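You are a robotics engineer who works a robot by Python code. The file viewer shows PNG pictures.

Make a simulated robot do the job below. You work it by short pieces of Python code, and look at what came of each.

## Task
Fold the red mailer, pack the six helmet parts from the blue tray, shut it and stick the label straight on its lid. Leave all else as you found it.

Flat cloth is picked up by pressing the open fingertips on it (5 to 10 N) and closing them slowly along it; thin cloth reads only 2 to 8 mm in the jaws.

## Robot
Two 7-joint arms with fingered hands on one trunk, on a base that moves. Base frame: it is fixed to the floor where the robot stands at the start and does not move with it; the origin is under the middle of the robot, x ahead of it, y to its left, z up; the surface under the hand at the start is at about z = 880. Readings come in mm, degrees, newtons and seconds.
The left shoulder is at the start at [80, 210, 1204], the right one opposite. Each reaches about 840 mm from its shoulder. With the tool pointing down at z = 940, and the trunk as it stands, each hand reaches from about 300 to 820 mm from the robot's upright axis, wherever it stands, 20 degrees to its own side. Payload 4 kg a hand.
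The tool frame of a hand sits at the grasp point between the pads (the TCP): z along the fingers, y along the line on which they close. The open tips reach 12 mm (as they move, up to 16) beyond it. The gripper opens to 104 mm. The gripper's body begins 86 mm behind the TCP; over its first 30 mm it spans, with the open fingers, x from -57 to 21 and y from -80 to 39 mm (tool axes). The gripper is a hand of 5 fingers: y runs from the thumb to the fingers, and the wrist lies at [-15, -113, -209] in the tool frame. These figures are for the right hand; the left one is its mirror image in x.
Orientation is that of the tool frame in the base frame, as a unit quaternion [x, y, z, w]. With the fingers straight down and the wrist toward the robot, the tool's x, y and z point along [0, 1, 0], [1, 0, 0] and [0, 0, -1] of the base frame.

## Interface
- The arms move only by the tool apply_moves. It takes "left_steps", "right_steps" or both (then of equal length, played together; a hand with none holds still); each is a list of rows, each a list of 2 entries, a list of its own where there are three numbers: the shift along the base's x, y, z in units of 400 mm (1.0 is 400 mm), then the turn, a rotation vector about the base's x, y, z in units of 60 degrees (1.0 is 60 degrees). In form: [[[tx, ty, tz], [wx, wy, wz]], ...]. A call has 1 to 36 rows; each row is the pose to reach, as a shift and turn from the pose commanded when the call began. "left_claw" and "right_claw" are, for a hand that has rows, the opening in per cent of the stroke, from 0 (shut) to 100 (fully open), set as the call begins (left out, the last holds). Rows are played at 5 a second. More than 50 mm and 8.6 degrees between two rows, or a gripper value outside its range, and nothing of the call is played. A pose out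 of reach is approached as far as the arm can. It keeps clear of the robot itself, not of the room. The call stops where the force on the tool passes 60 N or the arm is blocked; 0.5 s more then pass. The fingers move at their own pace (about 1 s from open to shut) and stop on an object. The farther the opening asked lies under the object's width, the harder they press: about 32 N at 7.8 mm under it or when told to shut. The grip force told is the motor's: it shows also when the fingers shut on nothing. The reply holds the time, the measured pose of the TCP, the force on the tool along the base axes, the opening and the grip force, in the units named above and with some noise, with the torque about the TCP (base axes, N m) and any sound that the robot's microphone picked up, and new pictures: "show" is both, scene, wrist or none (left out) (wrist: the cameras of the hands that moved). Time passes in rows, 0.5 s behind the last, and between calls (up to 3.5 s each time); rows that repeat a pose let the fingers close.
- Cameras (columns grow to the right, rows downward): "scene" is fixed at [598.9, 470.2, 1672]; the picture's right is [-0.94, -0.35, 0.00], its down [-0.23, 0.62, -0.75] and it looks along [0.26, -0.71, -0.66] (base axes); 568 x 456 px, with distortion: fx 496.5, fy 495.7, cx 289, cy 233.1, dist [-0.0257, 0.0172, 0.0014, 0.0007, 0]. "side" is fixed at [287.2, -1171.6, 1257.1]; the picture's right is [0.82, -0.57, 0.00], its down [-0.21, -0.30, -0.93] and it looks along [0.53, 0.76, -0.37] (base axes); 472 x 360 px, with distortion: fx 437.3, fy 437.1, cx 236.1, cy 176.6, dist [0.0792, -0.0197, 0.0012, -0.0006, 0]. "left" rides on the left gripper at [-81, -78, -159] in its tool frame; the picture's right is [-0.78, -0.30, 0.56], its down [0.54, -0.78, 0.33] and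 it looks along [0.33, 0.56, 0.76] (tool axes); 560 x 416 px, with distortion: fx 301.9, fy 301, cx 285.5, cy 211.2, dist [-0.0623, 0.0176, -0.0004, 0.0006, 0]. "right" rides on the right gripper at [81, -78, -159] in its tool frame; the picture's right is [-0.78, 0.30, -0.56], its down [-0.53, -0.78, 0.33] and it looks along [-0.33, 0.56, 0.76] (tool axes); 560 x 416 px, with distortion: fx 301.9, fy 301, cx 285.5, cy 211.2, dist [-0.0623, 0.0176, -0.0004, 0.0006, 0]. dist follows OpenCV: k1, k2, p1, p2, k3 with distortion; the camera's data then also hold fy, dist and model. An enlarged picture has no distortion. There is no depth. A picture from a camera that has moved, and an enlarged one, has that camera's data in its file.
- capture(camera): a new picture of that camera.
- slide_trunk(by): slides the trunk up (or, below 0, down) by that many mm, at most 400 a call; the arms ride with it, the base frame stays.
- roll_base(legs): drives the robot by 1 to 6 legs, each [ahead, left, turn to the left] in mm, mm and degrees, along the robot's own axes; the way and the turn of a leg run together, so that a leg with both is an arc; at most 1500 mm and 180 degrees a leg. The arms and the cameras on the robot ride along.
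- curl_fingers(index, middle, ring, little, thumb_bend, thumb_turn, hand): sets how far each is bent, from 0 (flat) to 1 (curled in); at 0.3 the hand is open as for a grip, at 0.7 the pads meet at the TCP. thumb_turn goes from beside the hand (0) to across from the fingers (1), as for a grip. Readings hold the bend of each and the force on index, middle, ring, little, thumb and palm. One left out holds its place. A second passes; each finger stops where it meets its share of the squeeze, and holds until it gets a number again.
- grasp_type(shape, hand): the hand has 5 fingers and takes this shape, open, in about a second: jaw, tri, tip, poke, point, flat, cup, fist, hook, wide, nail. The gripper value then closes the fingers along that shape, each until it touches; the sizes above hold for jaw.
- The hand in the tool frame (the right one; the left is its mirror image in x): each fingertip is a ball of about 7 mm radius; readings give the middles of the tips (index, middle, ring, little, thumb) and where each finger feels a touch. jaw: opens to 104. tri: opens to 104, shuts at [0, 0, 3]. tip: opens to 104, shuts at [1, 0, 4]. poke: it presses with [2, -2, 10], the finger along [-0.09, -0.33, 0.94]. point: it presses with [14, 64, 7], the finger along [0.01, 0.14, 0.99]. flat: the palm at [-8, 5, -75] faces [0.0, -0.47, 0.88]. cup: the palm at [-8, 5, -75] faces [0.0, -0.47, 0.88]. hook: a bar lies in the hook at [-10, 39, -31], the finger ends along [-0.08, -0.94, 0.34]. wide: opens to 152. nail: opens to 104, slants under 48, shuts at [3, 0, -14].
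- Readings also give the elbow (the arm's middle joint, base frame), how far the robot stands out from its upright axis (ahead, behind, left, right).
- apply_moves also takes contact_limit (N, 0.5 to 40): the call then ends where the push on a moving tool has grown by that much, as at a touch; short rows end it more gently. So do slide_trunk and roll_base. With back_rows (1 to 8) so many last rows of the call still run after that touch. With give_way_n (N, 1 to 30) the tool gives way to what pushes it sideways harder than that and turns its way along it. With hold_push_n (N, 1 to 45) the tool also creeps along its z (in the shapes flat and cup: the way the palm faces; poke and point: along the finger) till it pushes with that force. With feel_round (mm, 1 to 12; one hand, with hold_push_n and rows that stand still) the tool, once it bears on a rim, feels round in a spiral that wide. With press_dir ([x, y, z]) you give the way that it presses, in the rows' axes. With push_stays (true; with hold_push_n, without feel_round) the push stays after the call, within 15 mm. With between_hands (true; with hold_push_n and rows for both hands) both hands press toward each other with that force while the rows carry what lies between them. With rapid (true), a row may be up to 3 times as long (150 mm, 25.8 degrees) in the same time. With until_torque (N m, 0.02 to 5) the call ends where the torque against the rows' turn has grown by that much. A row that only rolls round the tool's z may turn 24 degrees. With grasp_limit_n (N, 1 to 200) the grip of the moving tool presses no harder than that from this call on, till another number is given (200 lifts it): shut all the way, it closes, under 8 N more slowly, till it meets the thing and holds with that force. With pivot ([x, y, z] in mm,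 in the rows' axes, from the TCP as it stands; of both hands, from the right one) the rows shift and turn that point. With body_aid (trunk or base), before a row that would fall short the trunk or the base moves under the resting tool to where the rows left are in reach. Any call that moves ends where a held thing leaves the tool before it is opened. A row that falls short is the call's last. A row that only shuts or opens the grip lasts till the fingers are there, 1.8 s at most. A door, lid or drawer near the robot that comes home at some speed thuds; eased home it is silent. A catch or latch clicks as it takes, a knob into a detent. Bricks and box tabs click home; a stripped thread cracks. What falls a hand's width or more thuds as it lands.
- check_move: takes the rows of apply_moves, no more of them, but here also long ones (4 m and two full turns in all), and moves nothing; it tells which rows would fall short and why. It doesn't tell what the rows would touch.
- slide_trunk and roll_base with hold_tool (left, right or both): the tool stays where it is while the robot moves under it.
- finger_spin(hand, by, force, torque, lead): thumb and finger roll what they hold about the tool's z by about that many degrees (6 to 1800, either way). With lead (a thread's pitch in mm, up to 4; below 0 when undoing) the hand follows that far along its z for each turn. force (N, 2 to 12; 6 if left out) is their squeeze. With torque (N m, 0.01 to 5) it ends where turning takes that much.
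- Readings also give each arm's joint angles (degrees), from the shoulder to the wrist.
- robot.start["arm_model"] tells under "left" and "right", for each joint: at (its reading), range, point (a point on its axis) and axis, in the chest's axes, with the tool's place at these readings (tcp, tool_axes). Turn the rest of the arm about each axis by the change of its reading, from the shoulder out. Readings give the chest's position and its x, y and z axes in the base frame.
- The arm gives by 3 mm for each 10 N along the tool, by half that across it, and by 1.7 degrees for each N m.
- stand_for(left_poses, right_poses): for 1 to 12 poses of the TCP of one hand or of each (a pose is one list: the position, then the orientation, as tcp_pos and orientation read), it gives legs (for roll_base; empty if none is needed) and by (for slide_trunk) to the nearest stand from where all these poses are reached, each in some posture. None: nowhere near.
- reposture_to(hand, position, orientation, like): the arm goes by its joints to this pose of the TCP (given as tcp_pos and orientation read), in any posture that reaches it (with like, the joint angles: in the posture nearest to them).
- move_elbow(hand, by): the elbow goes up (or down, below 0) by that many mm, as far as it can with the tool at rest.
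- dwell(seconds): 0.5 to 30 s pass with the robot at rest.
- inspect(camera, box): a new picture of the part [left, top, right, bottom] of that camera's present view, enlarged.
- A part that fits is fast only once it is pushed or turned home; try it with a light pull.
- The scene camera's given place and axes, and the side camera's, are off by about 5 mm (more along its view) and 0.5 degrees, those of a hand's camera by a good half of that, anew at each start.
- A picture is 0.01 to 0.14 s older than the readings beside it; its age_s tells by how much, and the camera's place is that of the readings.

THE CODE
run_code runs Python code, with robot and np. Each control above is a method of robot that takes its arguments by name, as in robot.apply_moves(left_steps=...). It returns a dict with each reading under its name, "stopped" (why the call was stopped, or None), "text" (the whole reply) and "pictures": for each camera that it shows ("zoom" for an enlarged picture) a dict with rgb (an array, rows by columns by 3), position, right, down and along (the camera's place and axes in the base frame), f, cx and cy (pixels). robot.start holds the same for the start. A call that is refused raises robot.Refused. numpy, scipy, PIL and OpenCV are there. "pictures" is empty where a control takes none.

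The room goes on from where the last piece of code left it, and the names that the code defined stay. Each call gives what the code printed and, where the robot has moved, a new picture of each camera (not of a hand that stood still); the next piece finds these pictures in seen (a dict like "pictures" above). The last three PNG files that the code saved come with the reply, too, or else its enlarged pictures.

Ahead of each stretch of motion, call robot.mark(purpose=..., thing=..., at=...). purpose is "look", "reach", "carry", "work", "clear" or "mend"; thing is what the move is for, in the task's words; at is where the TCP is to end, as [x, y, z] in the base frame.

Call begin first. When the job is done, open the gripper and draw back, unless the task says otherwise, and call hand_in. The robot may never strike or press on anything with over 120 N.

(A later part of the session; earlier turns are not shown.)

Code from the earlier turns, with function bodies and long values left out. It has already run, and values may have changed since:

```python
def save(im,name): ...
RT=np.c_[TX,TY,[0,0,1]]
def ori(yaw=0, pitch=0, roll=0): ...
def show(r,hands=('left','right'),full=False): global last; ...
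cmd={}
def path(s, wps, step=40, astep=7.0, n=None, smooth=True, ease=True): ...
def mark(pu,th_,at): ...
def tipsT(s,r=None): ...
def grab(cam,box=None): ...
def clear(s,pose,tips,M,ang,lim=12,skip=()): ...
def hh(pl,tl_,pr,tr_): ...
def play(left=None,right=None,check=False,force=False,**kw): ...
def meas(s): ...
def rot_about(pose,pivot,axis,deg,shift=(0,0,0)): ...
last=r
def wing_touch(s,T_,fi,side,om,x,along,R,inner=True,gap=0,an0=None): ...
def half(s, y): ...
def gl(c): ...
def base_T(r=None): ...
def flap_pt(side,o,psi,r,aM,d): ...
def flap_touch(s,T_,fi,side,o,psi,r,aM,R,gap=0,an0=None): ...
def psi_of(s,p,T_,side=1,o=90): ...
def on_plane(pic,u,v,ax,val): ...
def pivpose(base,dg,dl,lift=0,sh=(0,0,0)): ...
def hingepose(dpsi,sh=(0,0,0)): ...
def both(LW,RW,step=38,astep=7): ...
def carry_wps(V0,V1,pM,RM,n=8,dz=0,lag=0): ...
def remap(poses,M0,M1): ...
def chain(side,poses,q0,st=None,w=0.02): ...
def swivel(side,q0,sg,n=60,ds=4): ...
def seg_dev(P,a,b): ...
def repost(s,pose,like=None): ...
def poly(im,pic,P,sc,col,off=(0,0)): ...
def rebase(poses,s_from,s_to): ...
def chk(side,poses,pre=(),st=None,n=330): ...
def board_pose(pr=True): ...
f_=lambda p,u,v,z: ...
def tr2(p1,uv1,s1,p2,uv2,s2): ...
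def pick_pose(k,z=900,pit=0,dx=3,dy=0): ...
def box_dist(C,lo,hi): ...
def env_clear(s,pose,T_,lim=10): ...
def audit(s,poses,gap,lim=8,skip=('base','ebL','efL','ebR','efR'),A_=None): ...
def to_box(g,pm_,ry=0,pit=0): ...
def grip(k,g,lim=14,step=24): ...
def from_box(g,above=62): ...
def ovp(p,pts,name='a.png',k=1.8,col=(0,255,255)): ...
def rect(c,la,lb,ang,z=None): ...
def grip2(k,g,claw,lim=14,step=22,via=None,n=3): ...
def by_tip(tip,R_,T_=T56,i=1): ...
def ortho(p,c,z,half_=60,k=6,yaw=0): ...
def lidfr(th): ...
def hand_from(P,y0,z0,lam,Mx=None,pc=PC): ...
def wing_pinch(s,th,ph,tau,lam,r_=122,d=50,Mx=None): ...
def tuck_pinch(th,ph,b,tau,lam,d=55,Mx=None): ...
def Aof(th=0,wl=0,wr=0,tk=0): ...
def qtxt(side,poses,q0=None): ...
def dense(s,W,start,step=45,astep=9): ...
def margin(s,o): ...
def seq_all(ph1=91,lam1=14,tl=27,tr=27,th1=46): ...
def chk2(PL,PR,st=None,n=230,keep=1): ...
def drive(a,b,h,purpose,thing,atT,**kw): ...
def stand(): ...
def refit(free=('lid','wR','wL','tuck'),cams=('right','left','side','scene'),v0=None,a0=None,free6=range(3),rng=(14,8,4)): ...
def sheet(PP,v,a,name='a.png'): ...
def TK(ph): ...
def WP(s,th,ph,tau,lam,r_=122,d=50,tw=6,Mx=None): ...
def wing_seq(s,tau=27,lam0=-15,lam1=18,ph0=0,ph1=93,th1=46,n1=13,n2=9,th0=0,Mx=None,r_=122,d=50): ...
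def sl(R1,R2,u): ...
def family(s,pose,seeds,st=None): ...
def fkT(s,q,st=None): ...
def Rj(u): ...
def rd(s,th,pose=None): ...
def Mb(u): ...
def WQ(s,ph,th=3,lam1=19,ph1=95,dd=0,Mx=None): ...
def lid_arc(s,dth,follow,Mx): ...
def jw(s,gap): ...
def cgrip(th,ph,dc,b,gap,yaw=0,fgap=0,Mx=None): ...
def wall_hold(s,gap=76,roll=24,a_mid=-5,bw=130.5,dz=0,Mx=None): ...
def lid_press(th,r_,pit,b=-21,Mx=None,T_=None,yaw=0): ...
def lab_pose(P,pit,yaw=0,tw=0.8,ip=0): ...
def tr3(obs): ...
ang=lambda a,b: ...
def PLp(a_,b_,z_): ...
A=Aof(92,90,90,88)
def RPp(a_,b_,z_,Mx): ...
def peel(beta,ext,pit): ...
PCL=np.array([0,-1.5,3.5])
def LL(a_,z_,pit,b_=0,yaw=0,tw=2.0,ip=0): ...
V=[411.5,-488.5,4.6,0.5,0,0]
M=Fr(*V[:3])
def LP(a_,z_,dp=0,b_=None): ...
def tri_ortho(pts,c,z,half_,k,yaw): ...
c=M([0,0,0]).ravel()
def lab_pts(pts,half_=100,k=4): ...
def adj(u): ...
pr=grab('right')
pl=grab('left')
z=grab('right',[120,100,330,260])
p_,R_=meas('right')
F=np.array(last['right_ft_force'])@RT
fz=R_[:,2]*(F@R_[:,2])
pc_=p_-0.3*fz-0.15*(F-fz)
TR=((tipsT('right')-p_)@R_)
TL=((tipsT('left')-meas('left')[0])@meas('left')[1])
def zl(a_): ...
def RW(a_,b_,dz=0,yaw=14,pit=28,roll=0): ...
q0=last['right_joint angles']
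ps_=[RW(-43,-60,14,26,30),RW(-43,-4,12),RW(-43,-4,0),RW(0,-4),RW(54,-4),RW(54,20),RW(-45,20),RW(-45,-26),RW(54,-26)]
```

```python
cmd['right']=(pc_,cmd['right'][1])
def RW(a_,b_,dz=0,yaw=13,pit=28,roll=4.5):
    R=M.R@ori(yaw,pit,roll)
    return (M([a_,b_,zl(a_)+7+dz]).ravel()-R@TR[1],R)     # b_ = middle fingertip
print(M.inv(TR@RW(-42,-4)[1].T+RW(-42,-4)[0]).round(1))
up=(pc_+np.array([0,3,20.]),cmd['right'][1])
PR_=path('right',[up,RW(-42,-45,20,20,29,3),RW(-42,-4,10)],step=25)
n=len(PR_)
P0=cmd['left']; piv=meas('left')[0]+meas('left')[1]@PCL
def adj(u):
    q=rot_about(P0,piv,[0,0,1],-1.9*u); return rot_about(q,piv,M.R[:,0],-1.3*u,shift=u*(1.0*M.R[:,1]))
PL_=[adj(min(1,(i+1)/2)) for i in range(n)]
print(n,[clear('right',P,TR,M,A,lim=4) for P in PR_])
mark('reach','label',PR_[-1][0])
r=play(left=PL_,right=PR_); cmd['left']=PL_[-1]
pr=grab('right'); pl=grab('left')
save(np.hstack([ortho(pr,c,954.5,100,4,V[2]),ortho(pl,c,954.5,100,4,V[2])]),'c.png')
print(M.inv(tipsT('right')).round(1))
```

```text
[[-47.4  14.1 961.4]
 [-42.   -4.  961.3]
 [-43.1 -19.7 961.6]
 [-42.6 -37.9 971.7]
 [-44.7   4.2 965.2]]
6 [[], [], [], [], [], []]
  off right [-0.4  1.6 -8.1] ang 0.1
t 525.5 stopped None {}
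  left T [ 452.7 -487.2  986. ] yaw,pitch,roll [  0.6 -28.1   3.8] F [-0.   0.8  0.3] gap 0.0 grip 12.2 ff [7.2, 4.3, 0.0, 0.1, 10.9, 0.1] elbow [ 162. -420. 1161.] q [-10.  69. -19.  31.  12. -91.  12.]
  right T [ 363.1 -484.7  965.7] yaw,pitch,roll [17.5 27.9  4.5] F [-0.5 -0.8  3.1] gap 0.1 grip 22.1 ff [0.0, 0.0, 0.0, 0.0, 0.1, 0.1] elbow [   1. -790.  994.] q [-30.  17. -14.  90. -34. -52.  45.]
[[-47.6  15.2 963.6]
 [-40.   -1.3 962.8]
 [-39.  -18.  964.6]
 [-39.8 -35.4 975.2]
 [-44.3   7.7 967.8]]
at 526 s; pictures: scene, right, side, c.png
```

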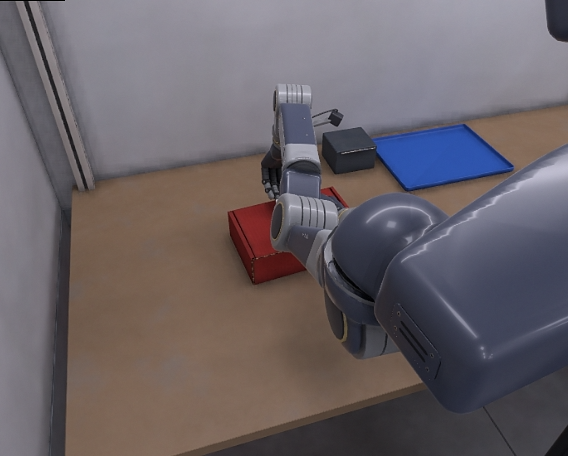

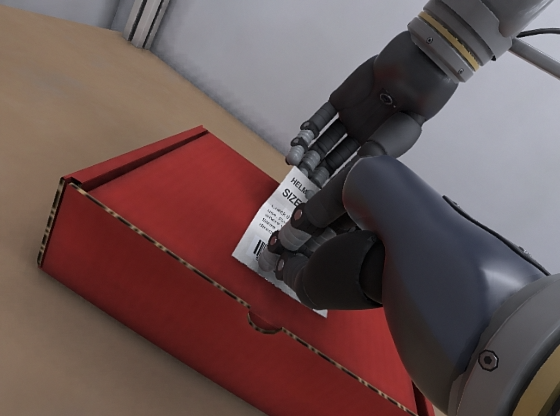

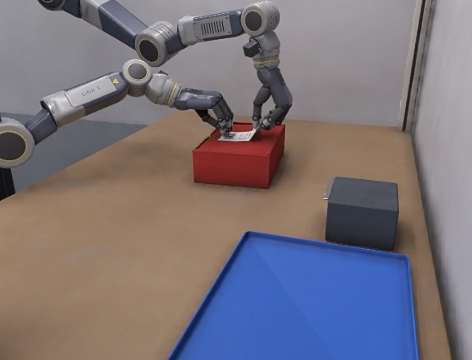

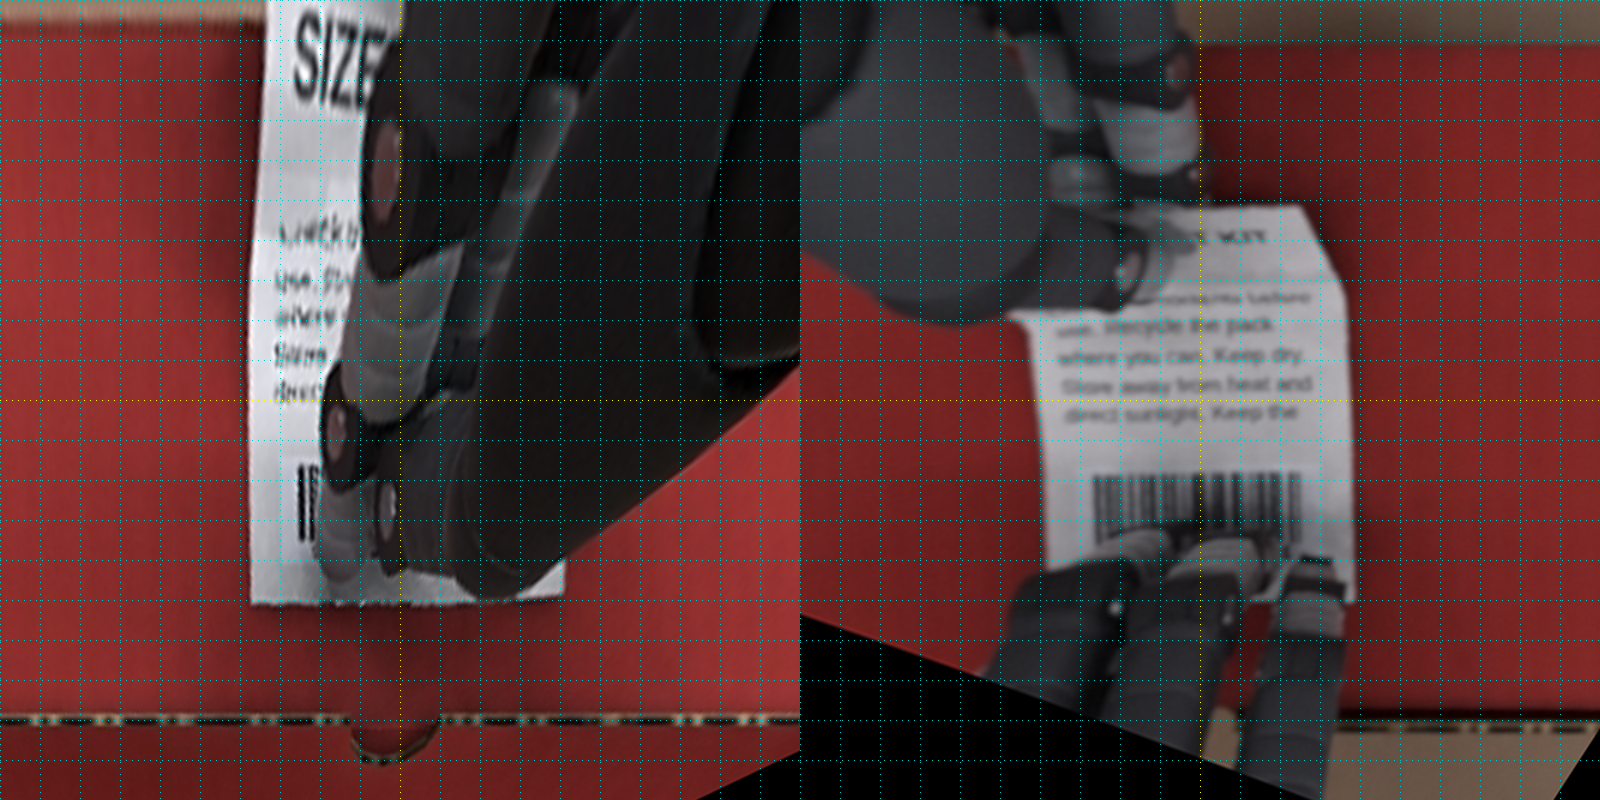

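```python
mark('work','label',cmd['right'][0])
r=play(right=[cmd['right']]*4,hold_push_n=12,press_dir=[0,0,-1],push_stays=True)
print(r.get('right_touch'),M.inv(tipsT('right')).round(1))
pr=grab('right'); pl=grab('left')
save(np.hstack([ortho(pr,c,954.5,135,3,V[2]),ortho(pl,c,954.5,135,3,V[2])]),'c.png')
z=grab('side',[180,95,300,185]); save(z['rgb'],'a.png')
```

```text
off right [-0.1 -2.5 -0.8] ang 0.6
t 527.0 stopped None {}
  right T [ 363.2 -487.   964. ] yaw,pitch,roll [17.2 28.4  4.3] F [-1.3 -3.7 11. ] gap 0.1 grip 29.6 ff [0.0, 0.0, 0.0, 0.0, 0.0, 0.0] elbow [   3. -790.  992.] q [-30.  17. -14.  89. -34. -51.  46.]
None [[-49.2  12.4 961.4]
 [-39.2  -0.5 963.2]
 [-39.2 -20.3 963. ]
 [-40.1 -37.7 973.6]
 [-43.4   5.3 967. ]]
at 527 s; pictures: scene, side, c.png, a.png
```

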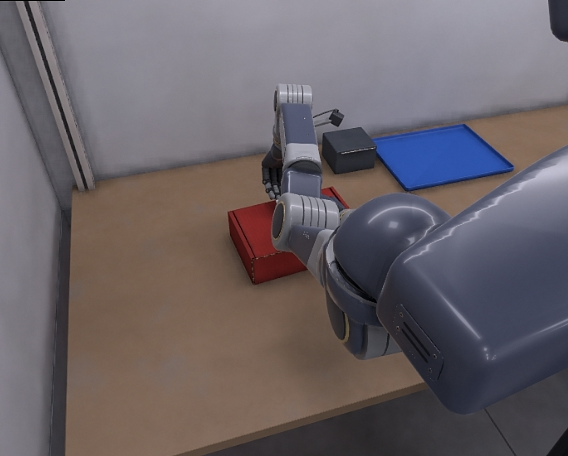

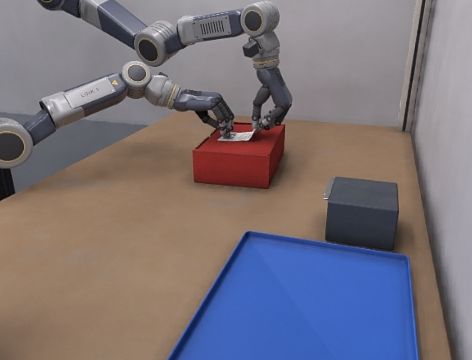

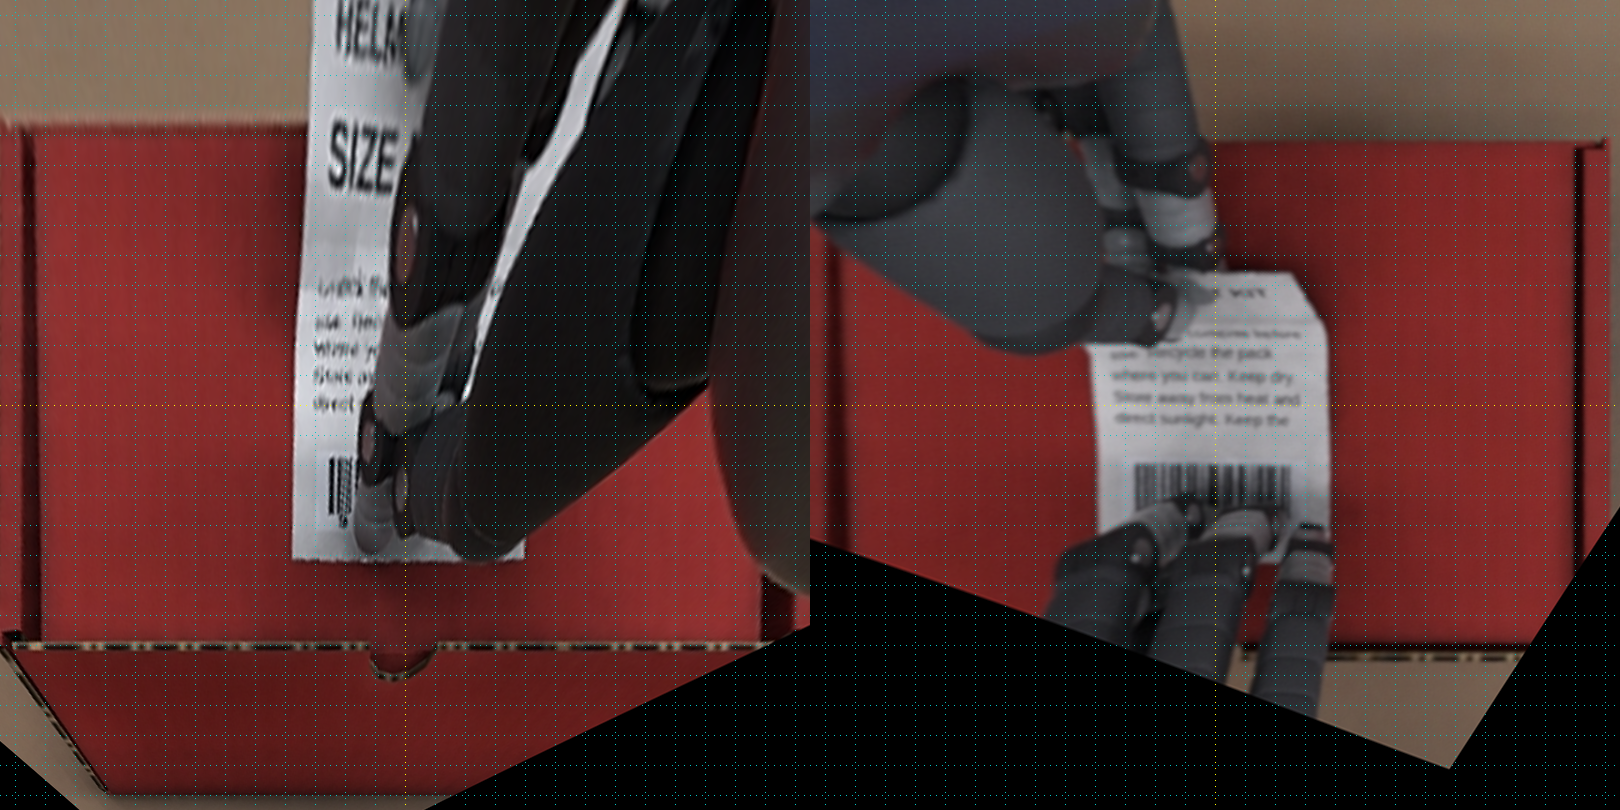

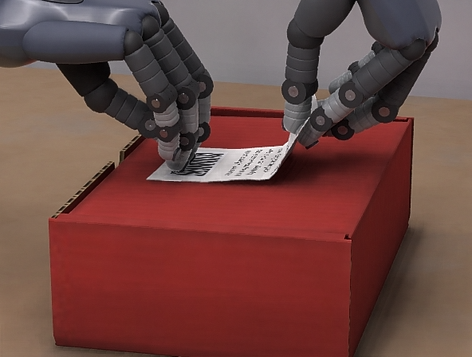

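```python
print(clear('left',meas('left'),jw('left',30),M,A,lim=20), hh(meas('left'),jw('left',30),meas('right'),TR))
mark('clear','label',cmd['left'][0])
P_=cmd['left']
r=play(left=[P_]*2,lc=28); cmd['left']=P_
print(r.get('left_touch'),M.inv(tipsT('left')).round(1))
z=grab('side',[180,95,300,185]); save(z['rgb'],'a.png')
z=grab('right',[200,100,420,265]); save(z['rgb'],'b.png')
```

```text
['b-mid 13', 'b-ring 18', 'b-idx 18', 'lid-idxT 7', 'lid-midT 8', 'lid-mid 11'] thT/mid 31
t 528.5 stopped None {}
  left T [ 451.8 -487.9  985.8] yaw,pitch,roll [  0.7 -28.4   4.1] F [-2.4  1.8 -1.8] gap 27.9 grip 0.1 ff [0.3, 0.2, 0.0, 0.1, 0.0, 0.0] elbow [ 162. -418. 1159.] q [-10.  69. -19.  31.  12. -91.  12.]
[[-6.7, 19.4, -2.6], [11.6, 17.9, 0.9], None, None, None] [[ 57.6  -9.3 969.7]
 [ 59.1   7.6 971.5]
 [ 60.6  24.2 975.9]
 [ 69.9  38.5 987.8]
 [ 19.3  -0.8 994.2]]
at 529 s; pictures: scene, left, side, a.png, b.png
```

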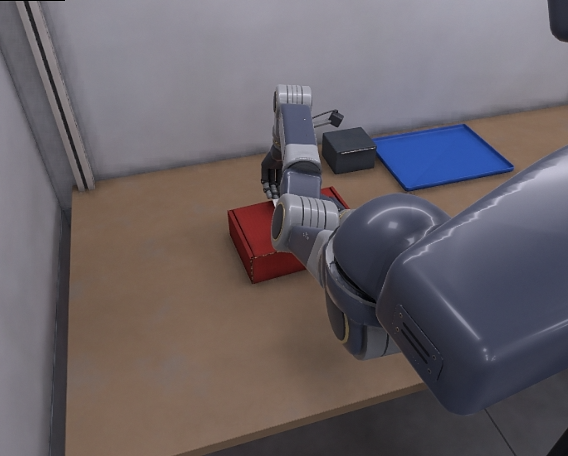

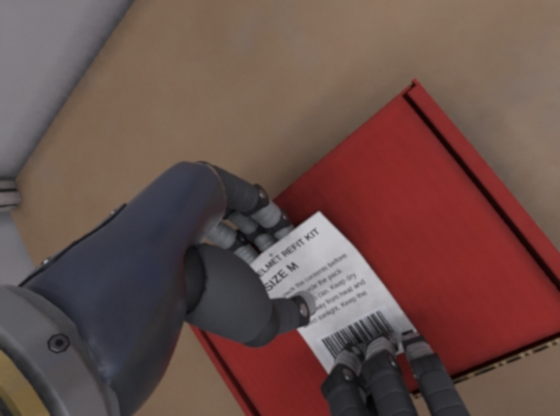

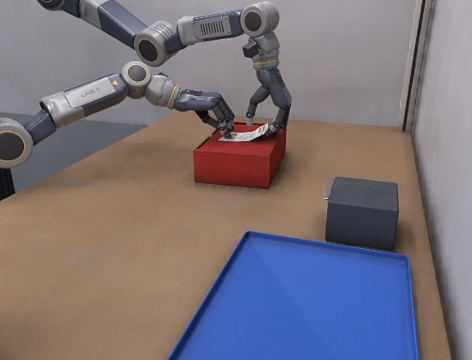

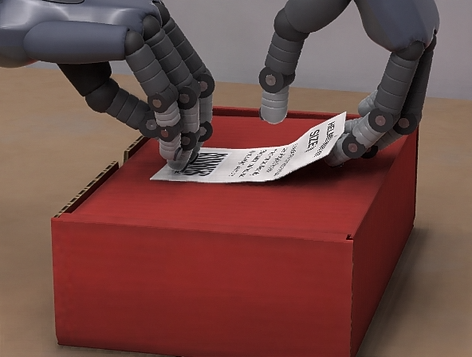

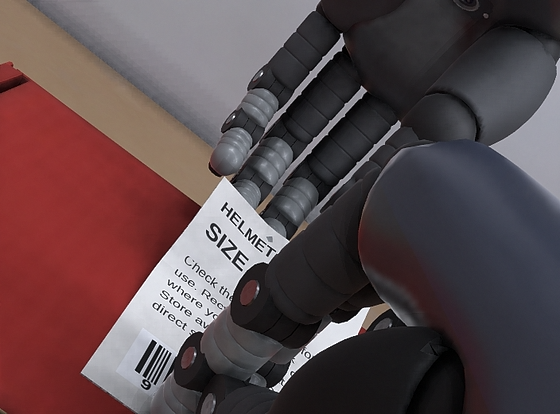

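```python
P_=cmd['left']; e=M.R[:,0]
rowsL=[(P_[0]+e*t+[0,0,0.1*t],P_[1]) for t in (8,17,26)]
mark('clear','label',rowsL[-1][0])
r=play(left=rowsL,contact_limit=6)
if not r['stopped']: cmd['left']=rowsL[-1]
print(r.get('left_touch'),M.inv(tipsT('left')).round(1))
z=grab('side',[180,95,300,185]); save(z['rgb'],'a.png')
pr=grab('right'); pl=grab('left')
save(np.hstack([ortho(pr,c,955.5,135,3,V[2]),ortho(pl,c,955.5,135,3,V[2])]),'c.png')
```

```text
t 530.7 stopped None {}
  left T [ 479.4 -484.8  988.1] yaw,pitch,roll [  0.6 -28.1   3.9] F [-0.1 -0.2 -1.6] gap 28.6 grip 0.1 ff [0.1, 0.1, 0.0, 0.0, 0.1, 0.0] elbow [ 179. -437. 1211.] q [-13.  79. -18.  11.  12. -82.  10.]
None [[ 83.8  -8.3 975.3]
 [ 86.2   9.2 974.7]
 [ 88.4  25.  978.3]
 [ 97.7  39.3 990.1]
 [ 46.9   0.2 996.4]]
at 531 s; pictures: scene, left, side, a.png, c.png
```

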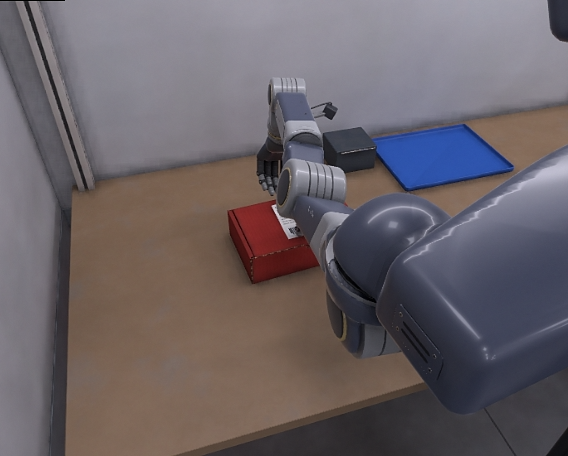

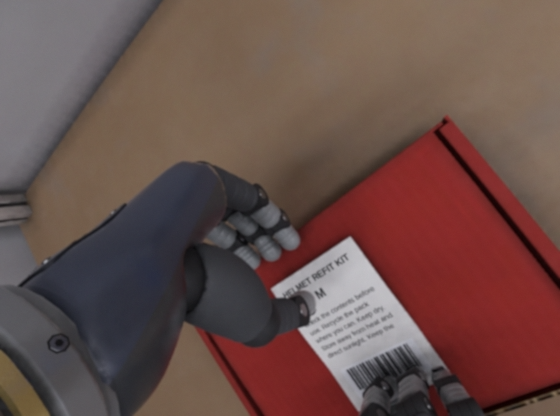

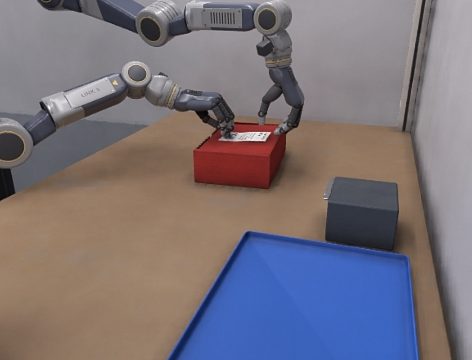

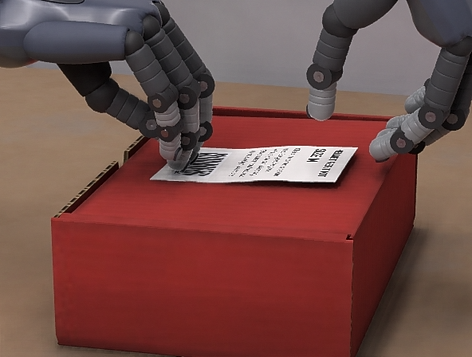

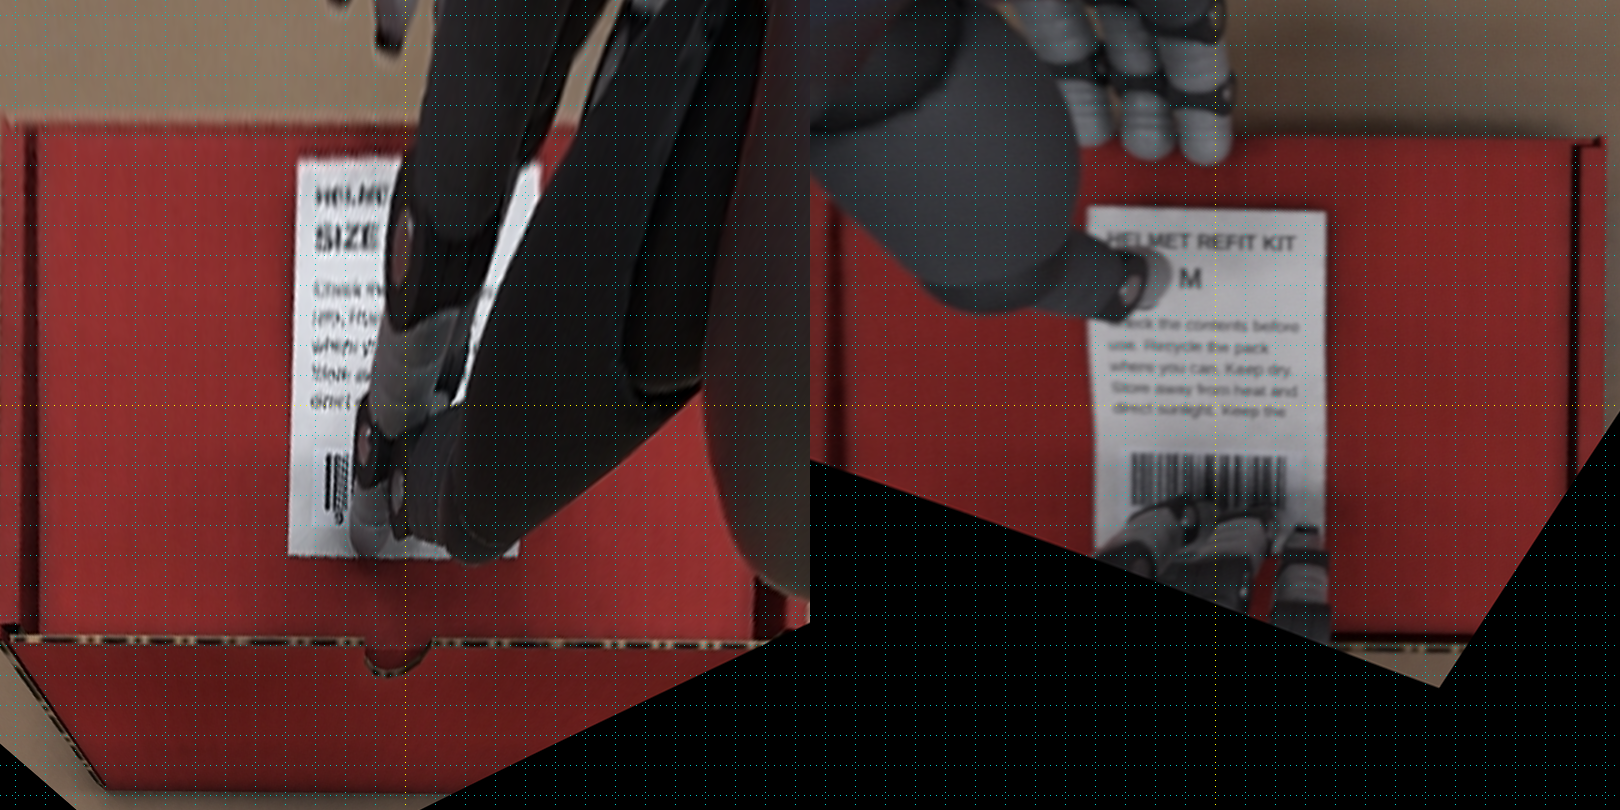

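```python
TL0=jw('left',0); print(TL0.round(1), TL.round(1))
def LH(a_,b_,dz=0,yaw=-15,pit=0,roll=0):
    R=M.R@ori(yaw,pit,roll); return (M([a_,b_,zl(a_)+7+dz]).ravel()-R@TL[0],R)   # index fingertip
ql=last['left_joint angles']
wipe=[RW(-42,0),RW(55,0),RW(55,14),RW(-42,14),RW(-42,-14),RW(55,-14)]
for yaw,pit,roll in ((0,-10,-5),(-15,0,-5),(-25,5,-5),(-15,-10,-5),(-30,10,-5)):
    P=LH(15,78,0,yaw,pit,roll); ps_=[(cmd['left'][0]+[0,15,15],cmd['left'][1]),LH(15,78,14,yaw,pit,roll),P]
    q=chain('left',ps_,ql)[-1]
    print(yaw,pit,np.round(q[0]),round(q[1],1),[hh(P,TL,W,TR) for W in wipe],clear('left',P,TL,M,A,lim=6),M.inv(TL@P[1].T+P[0]).round(0).tolist())
```

```text
[[ -6.   7.   4.]
 [ 11.   7.   4.]
 [ 27.   8.   0.]
 [ 42.  10. -12.]
 [ -0.  -8.   3.]] [[ -6.7   2.1   4.3]
 [  9.4   1.5   2.7]
 [ 27.2  -0.4   0.2]
 [ 43.1   0.9 -11.9]
 [ -1.1  -8.6   3.1]]
0 -10 [  6.  43. -13.  71.  12. -86.   6.] 0.0 ['thT/idxT 68', 'idx/idx 49', 'idx/idx 35', 'thT/idxT 58', 'thT/idxT 80', 'idx/idx 62'] ['lid-idxT -0', 'lid-midT 0', 'lid-ringT 1', 'wL-ringT 4', 'sL-ringT 6', 'iL-ringT 6'] [[15.0, 78.0, 963.0], [15.0, 94.0, 963.0], [13.0, 112.0, 964.0], [17.0, 129.0, 975.0], [5.0, 84.0, 965.0]]
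-15 0 [  9.  38. -12.  76.  21. -78. -11.] 0.0 ['cam/palm 68', 'cam/cam 29', 'palm/palm 30', 'th/idx 60', 'cam/palm 74', 'cam/cam 28'] ['lid-idxT -0', 'lid-midT -0', 'lid-thT 0', 'wL-ringT 4', 'sL-ringT 6', 'iL-ringT 6'] [[15.0, 78.0, 963.0], [19.0, 94.0, 963.0], [21.0, 112.0, 964.0], [27.0, 128.0, 975.0], [6.0, 86.0, 963.0]]
-25 5 [ 11.  37. -10.  76.  29. -76. -25.] 0.0 ['idxT/idxT 71', 'cam/cam 15', 'cam/cam 13', 'th/idx 62', 'idxT/idxT 82', 'cam/cam 21'] ['lid-thT -1', 'lid-midT -0', 'lid-idxT -0', 'wL-ringT 5'] [[15.0, 78.0, 963.0], [21.0, 93.0, 963.0], [27.0, 110.0, 964.0], [34.0, 125.0, 974.0], [8.0, 88.0, 963.0]]
-15 -10 [  8.  46. -13.  67.  20. -86. -10.] 0.0 ['idxT/idxT 71', 'palm/idx 41', 'palm/idx 27', 'thT/idxT 61', 'idxT/idxT 82', 'palm/idx 55'] ['lid-idxT -0', 'lid-midT -0', 'lid-ringT 1', 'wL-ringT 4'] [[15.0, 78.0, 963.0], [19.0, 94.0, 963.0], [22.0, 111.0, 964.0], [30.0, 127.0, 975.0], [7.0, 86.0, 965.0]]
-30 10 [ 12.  35.  -8.  76.  35. -74. -33.] 0.0 ['idxT/idxT 71', 'cam/cam 13', 'cam/cam 6', 'idx/mid 62', 'cam/cam 77', 'cam/cam 22'] ['lid-thT -2', 'lid-midT -0', 'lid-idxT -0', 'wL-ringT 5'] [[15.0, 78.0, 963.0], [22.0, 92.0, 963.0], [29.0, 109.0, 963.0], [37.0, 124.0, 974.0], [8.0, 88.0, 962.0]]
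at 531 s; pictures: none, as the robot has not moved
```

```python
Ph=LH(15,74,4,0,-10,-5)
PL_=path('left',[(cmd['left'][0]+M.R@[-8,22,14],sl(cmd['left'][1],Ph[1],0.25)),LH(24,68,20,0,-13,-3),Ph],step=25)
print(len(PL_),[clear('left',P,jw('left',max(0,28-8*i)),M,A,lim=6) for i,P in enumerate(PL_)],[hh(P,TL,meas('right'),TR) for P in PL_])
mark('reach','red mailer',Ph[0])
r=play(left=PL_,lc=0,show='none')
print(M.inv(tipsT('left')).round(1))
mark('work','red mailer',Ph[0]-[0,0,4])
r=play(left=[cmd['left']]*5,hold_push_n=15,press_dir=[0,0,-1],push_stays=True)
print(M.inv(tipsT('left')).round(1)); show(r,['right']); print(M.inv(tipsT('right')).round(1))
pr=grab('right'); pl=grab('left')
save(np.hstack([ortho(pr,c,955.5,135,3,V[2]),ortho(pl,c,955.5,135,3,V[2])]),'c.png')
```

```text
6 [[], [], [], [], [], ['lid-midT 1', 'lid-idxT 3', 'lid-ringT 4']] ['thT/mid 69', 'thT/mid 66', 'thT/mid 65', 'th/mid 68', 'thT/idx 71', 'thT/idxT 68']
  off left [-2.1  3.1 -3.3] ang 0.4
t 532.4 stopped None {}
  left T [ 416.6 -403.5  967.5] yaw,pitch,roll [  4.8 -10.4  -4.9] F [0.9 0.2 0.3] gap 0.1 grip 12.5 ff [0.0, 0.0, 0.0, 0.1, 0.0, 0.0] elbow [  76. -363. 1052.] q [  6.  43. -15.  73.  12. -87.   8.]
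[[ 15.4  78.  963.9]
 [ 14.7  93.8 962.3]
 [ 14.9 111.7 965.1]
 [ 19.  128.1 974.7]
 [  8.2  86.  966.5]]
  off left [ 1.6 -0.9  0.3] ang 0.5
t 533.6 stopped None {}
  left T [ 418.  -404.4  967.7] yaw,pitch,roll [ 4.7 -9.5 -4.9] F [ 0.8  1.  15.4] gap 0.1 grip 11.9 ff [22.0, 0.0, 0.0, 0.1, 0.0, 0.0] elbow [  73. -364. 1052.] q [  6.  43. -15.  72.  12. -86.   8.]
[[ 13.7  77.  964.9]
 [ 15.2  93.9 963.5]
 [ 16.3 110.6 965.3]
 [ 20.2 127.1 974.9]
 [  9.   84.1 966.5]]
t 533.6 stopped None {}
  right T [ 363.2 -486.5  964.3] yaw,pitch,roll [17.3 28.6  4.3] F [ 0.7 -2.2 12.2] gap 0.1 grip 30.4 ff [0.1, 0.1, 0.0, 0.0, 0.0, 0.1] elbow [   4. -793.  992.] q [-30.  17. -13.  89. -35. -50.  46.]
[[-48.7  12.2 962.8]
 [-38.3   0.7 963.5]
 [-39.1 -19.8 963.3]
 [-40.1 -37.2 973.9]
 [-43.4   5.8 967.3]]
at 534 s; pictures: scene, left, side, c.png
```

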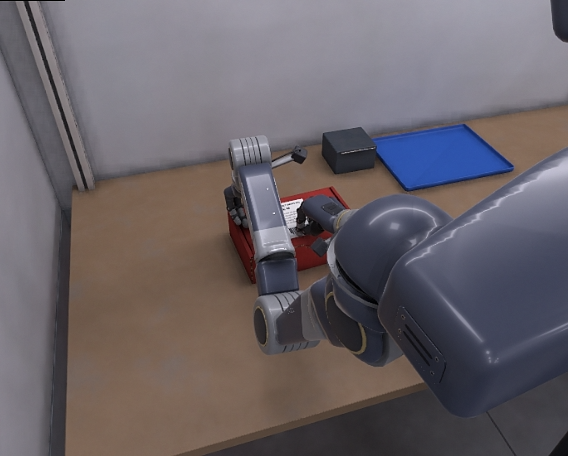

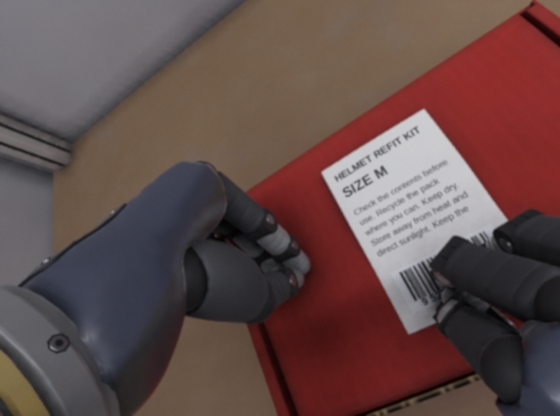

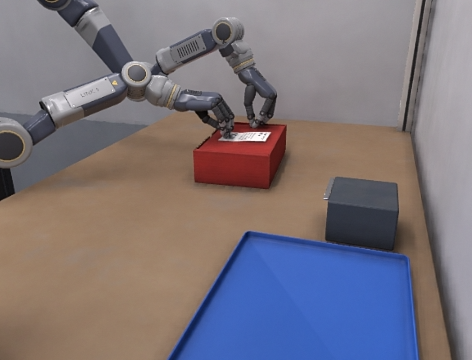

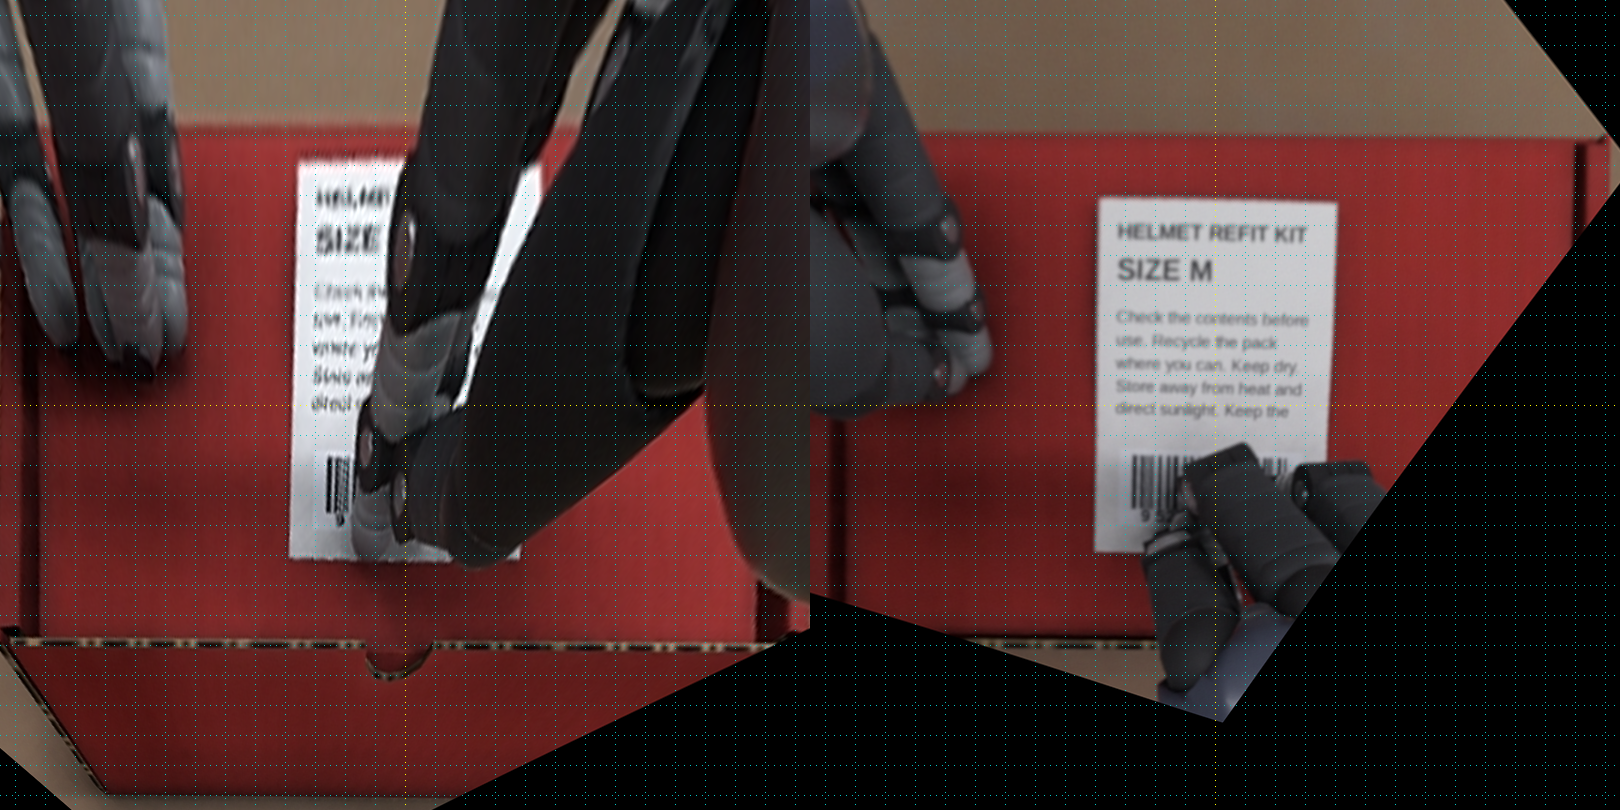

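```python
P_=cmd['right']; ea_=M.R[:,0]-0.009*M.R[:,1]+np.array([0,0,0.025]); eb_=M.R[:,1]
ts=[3,8,15,23,31,39,47,55,63,71,79,86,92,96,98]
rowsR=[(P_[0]+ea_*t+[0,0,1.0],P_[1]) for t in ts]
mark('work','label',rowsR[-1][0])
r=play(right=rowsR,hold_push_n=8,press_dir=[0,0,-1],push_stays=True)
print(M.inv(tipsT('right')).round(1)); show(r,['left'])
pr=grab('right'); pl=grab('left')
save(np.hstack([ortho(pr,c,955.5,135,3,V[2]),ortho(pl,c,955.5,135,3,V[2])]),'c.png')
z=grab('side',[180,95,300,185]); save(z['rgb'],'a.png')
```

```text
off right [-3.   3.5  2.4] ang 0.3
t 536.9 stopped None {}
  right T [ 458.9 -475.6  966.8] yaw,pitch,roll [17.6 28.3  4.5] F [-3.9  0.1  8.5] gap 0.1 grip 30.7 ff [0.1, 0.1, 0.1, 0.0, 0.1, 0.0] elbow [  64. -760. 1018.] q [-25.  31. -11.  70. -26. -42.  40.]
[[ 47.5  15.4 965.3]
 [ 57.    4.3 966.1]
 [ 57.3 -16.6 965.7]
 [ 56.5 -34.  976.2]
 [ 52.9   8.9 969.8]]
t 536.9 stopped None {}
  left T [ 417.7 -404.4  967.8] yaw,pitch,roll [ 4.7 -9.5 -4.9] F [ 1.  -0.3 15.5] gap 0.1 grip 12.4 ff [21.1, 0.0, 0.0, 0.0, 0.0, 0.1] elbow [  73. -364. 1052.] q [  6.  43. -15.  73.  12. -86.   8.]
at 537 s; pictures: scene, right, side, c.png, a.png
```

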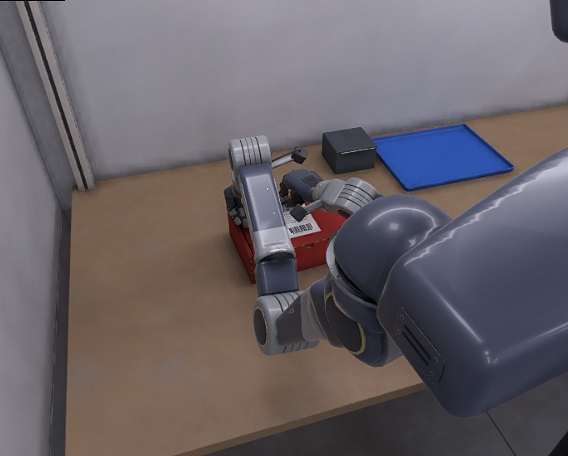

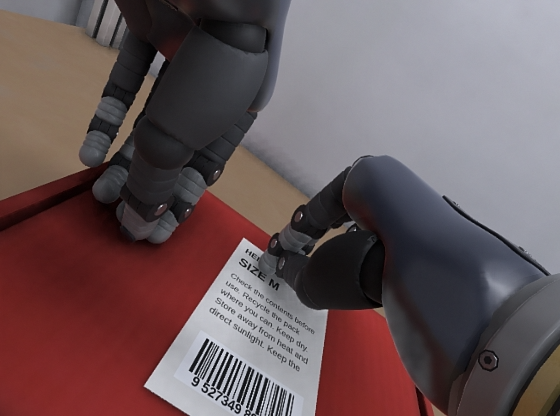

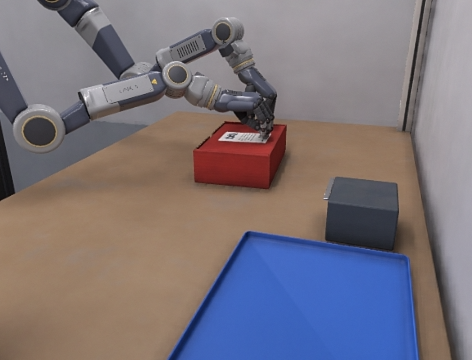

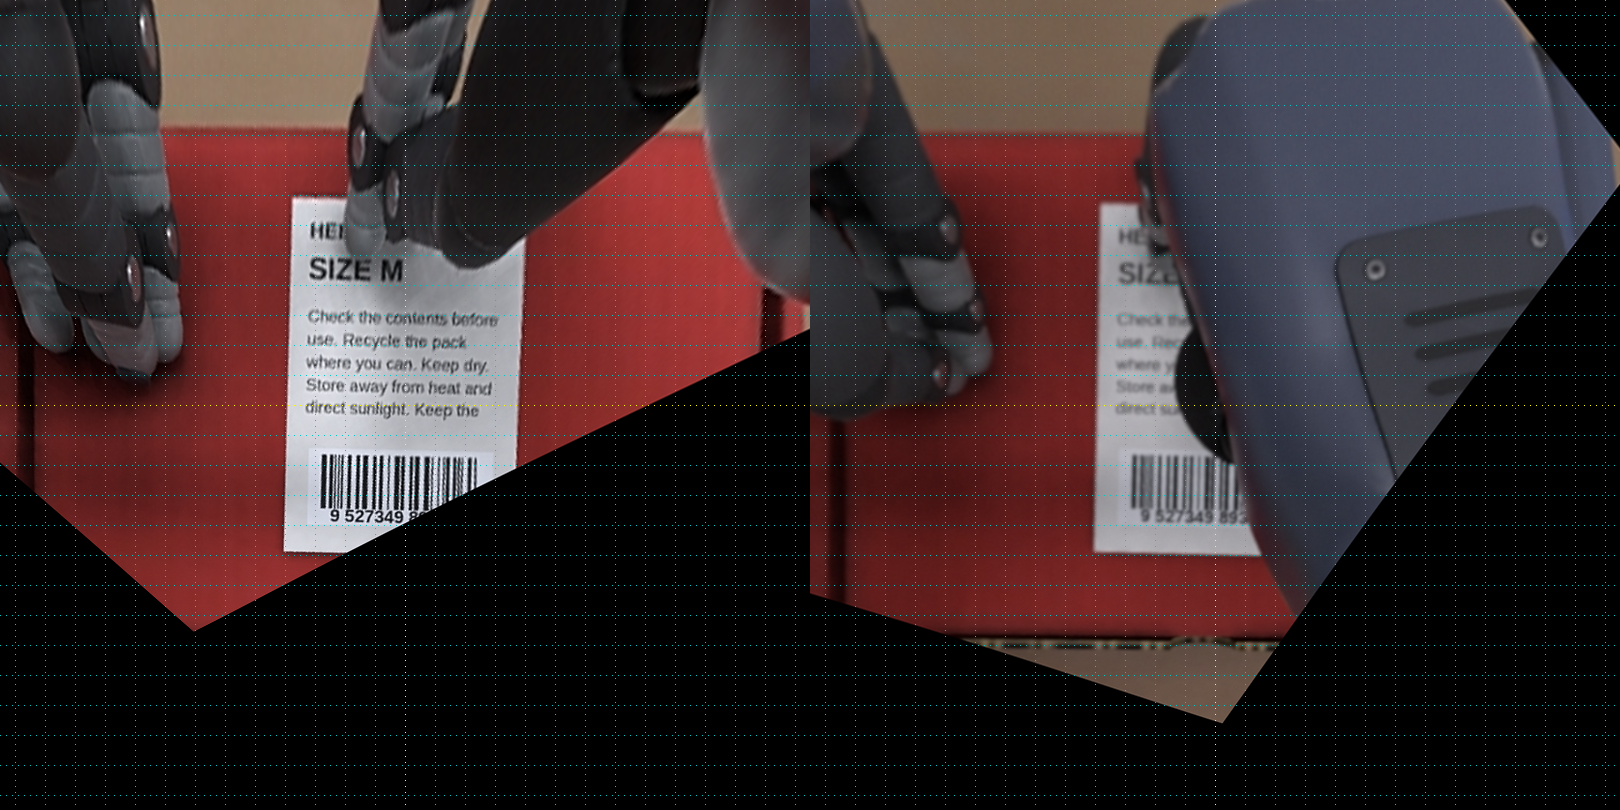

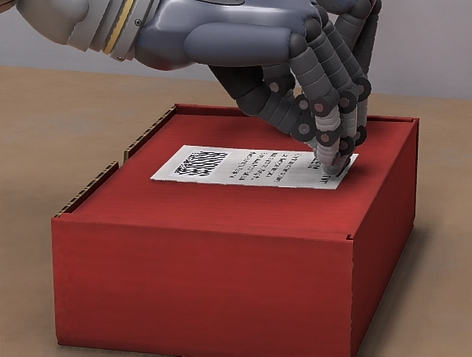

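```python
P_=cmd['right']
ea_=M.R[:,0]-0.02*M.R[:,1]+np.array([0,0,0.025])
pts=[(3,6),(3,12),(-4,15)]+[(t,15) for t in (-14,-25,-36,-47,-58,-69,-80,-88)]+[(-93,12),(-96,4),(-98,-5),(-97,-12),(-90,-14)]+[(t,-14) for t in (-80,-69,-58,-47,-36,-25,-14,-5,1,3)]
rowsR=[(P_[0]+ea_*a_+eb_*b_,P_[1]) for a_,b_ in pts]
print(len(rowsR),sorted({hh(meas('left'),TL,(P[0]+meas('right')[0]-P_[0],P[1]),TR) for P in rowsR[:6]}))
mark('work','label',rowsR[-1][0])
r=play(right=rowsR,hold_push_n=8,press_dir=[0,0,-1])
print(M.inv(tipsT('right')).round(1)); show(r,['left'])
pr=grab('right'); pl=grab('left')
save(np.hstack([ortho(pr,c,955.5,135,3,V[2]),ortho(pl,c,955.5,135,3,V[2])]),'c.png')
z=grab('side',[180,95,300,185]); save(z['rgb'],'a.png')
```

```text
26 ['idx/idx 29', 'idx/idx 30', 'idx/idx 32', 'idx/idx 37', 'idx/idx 43', 'idxT/idxT 28']
  off right [-1.3 -1.7  4.5] ang 0.3
t 542.4 stopped None {}
  right T [ 463.  -490.8  968.9] yaw,pitch,roll [17.5 28.2  4.4] F [-3.1 -0.5  8.2] gap 0.1 grip 30.0 ff [0.0, 21.9, 0.0, 0.1, 0.0, 0.1] elbow [  62. -766. 1019.] q [-23.  30. -10.  72. -24. -42.  36.]
[[ 48.4  -1.5 967.3]
 [ 58.6 -18.  967.1]
 [ 60.  -32.1 967.8]
 [ 60.1 -49.8 979.2]
 [ 59.5  -8.6 976.5]]
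t 542.4 stopped None {}
  left T [ 417.7 -404.4  967.7] yaw,pitch,roll [ 4.7 -9.5 -4.9] F [ 1.7 -0.6 14.7] gap 0.1 grip 11.9 ff [21.5, 0.0, 0.1, 0.0, 0.0, 0.1] elbow [  73. -364. 1052.] q [  6.  43. -15.  73.  12. -86.   8.]
at 542 s; pictures: scene, right, side, c.png, a.png
```

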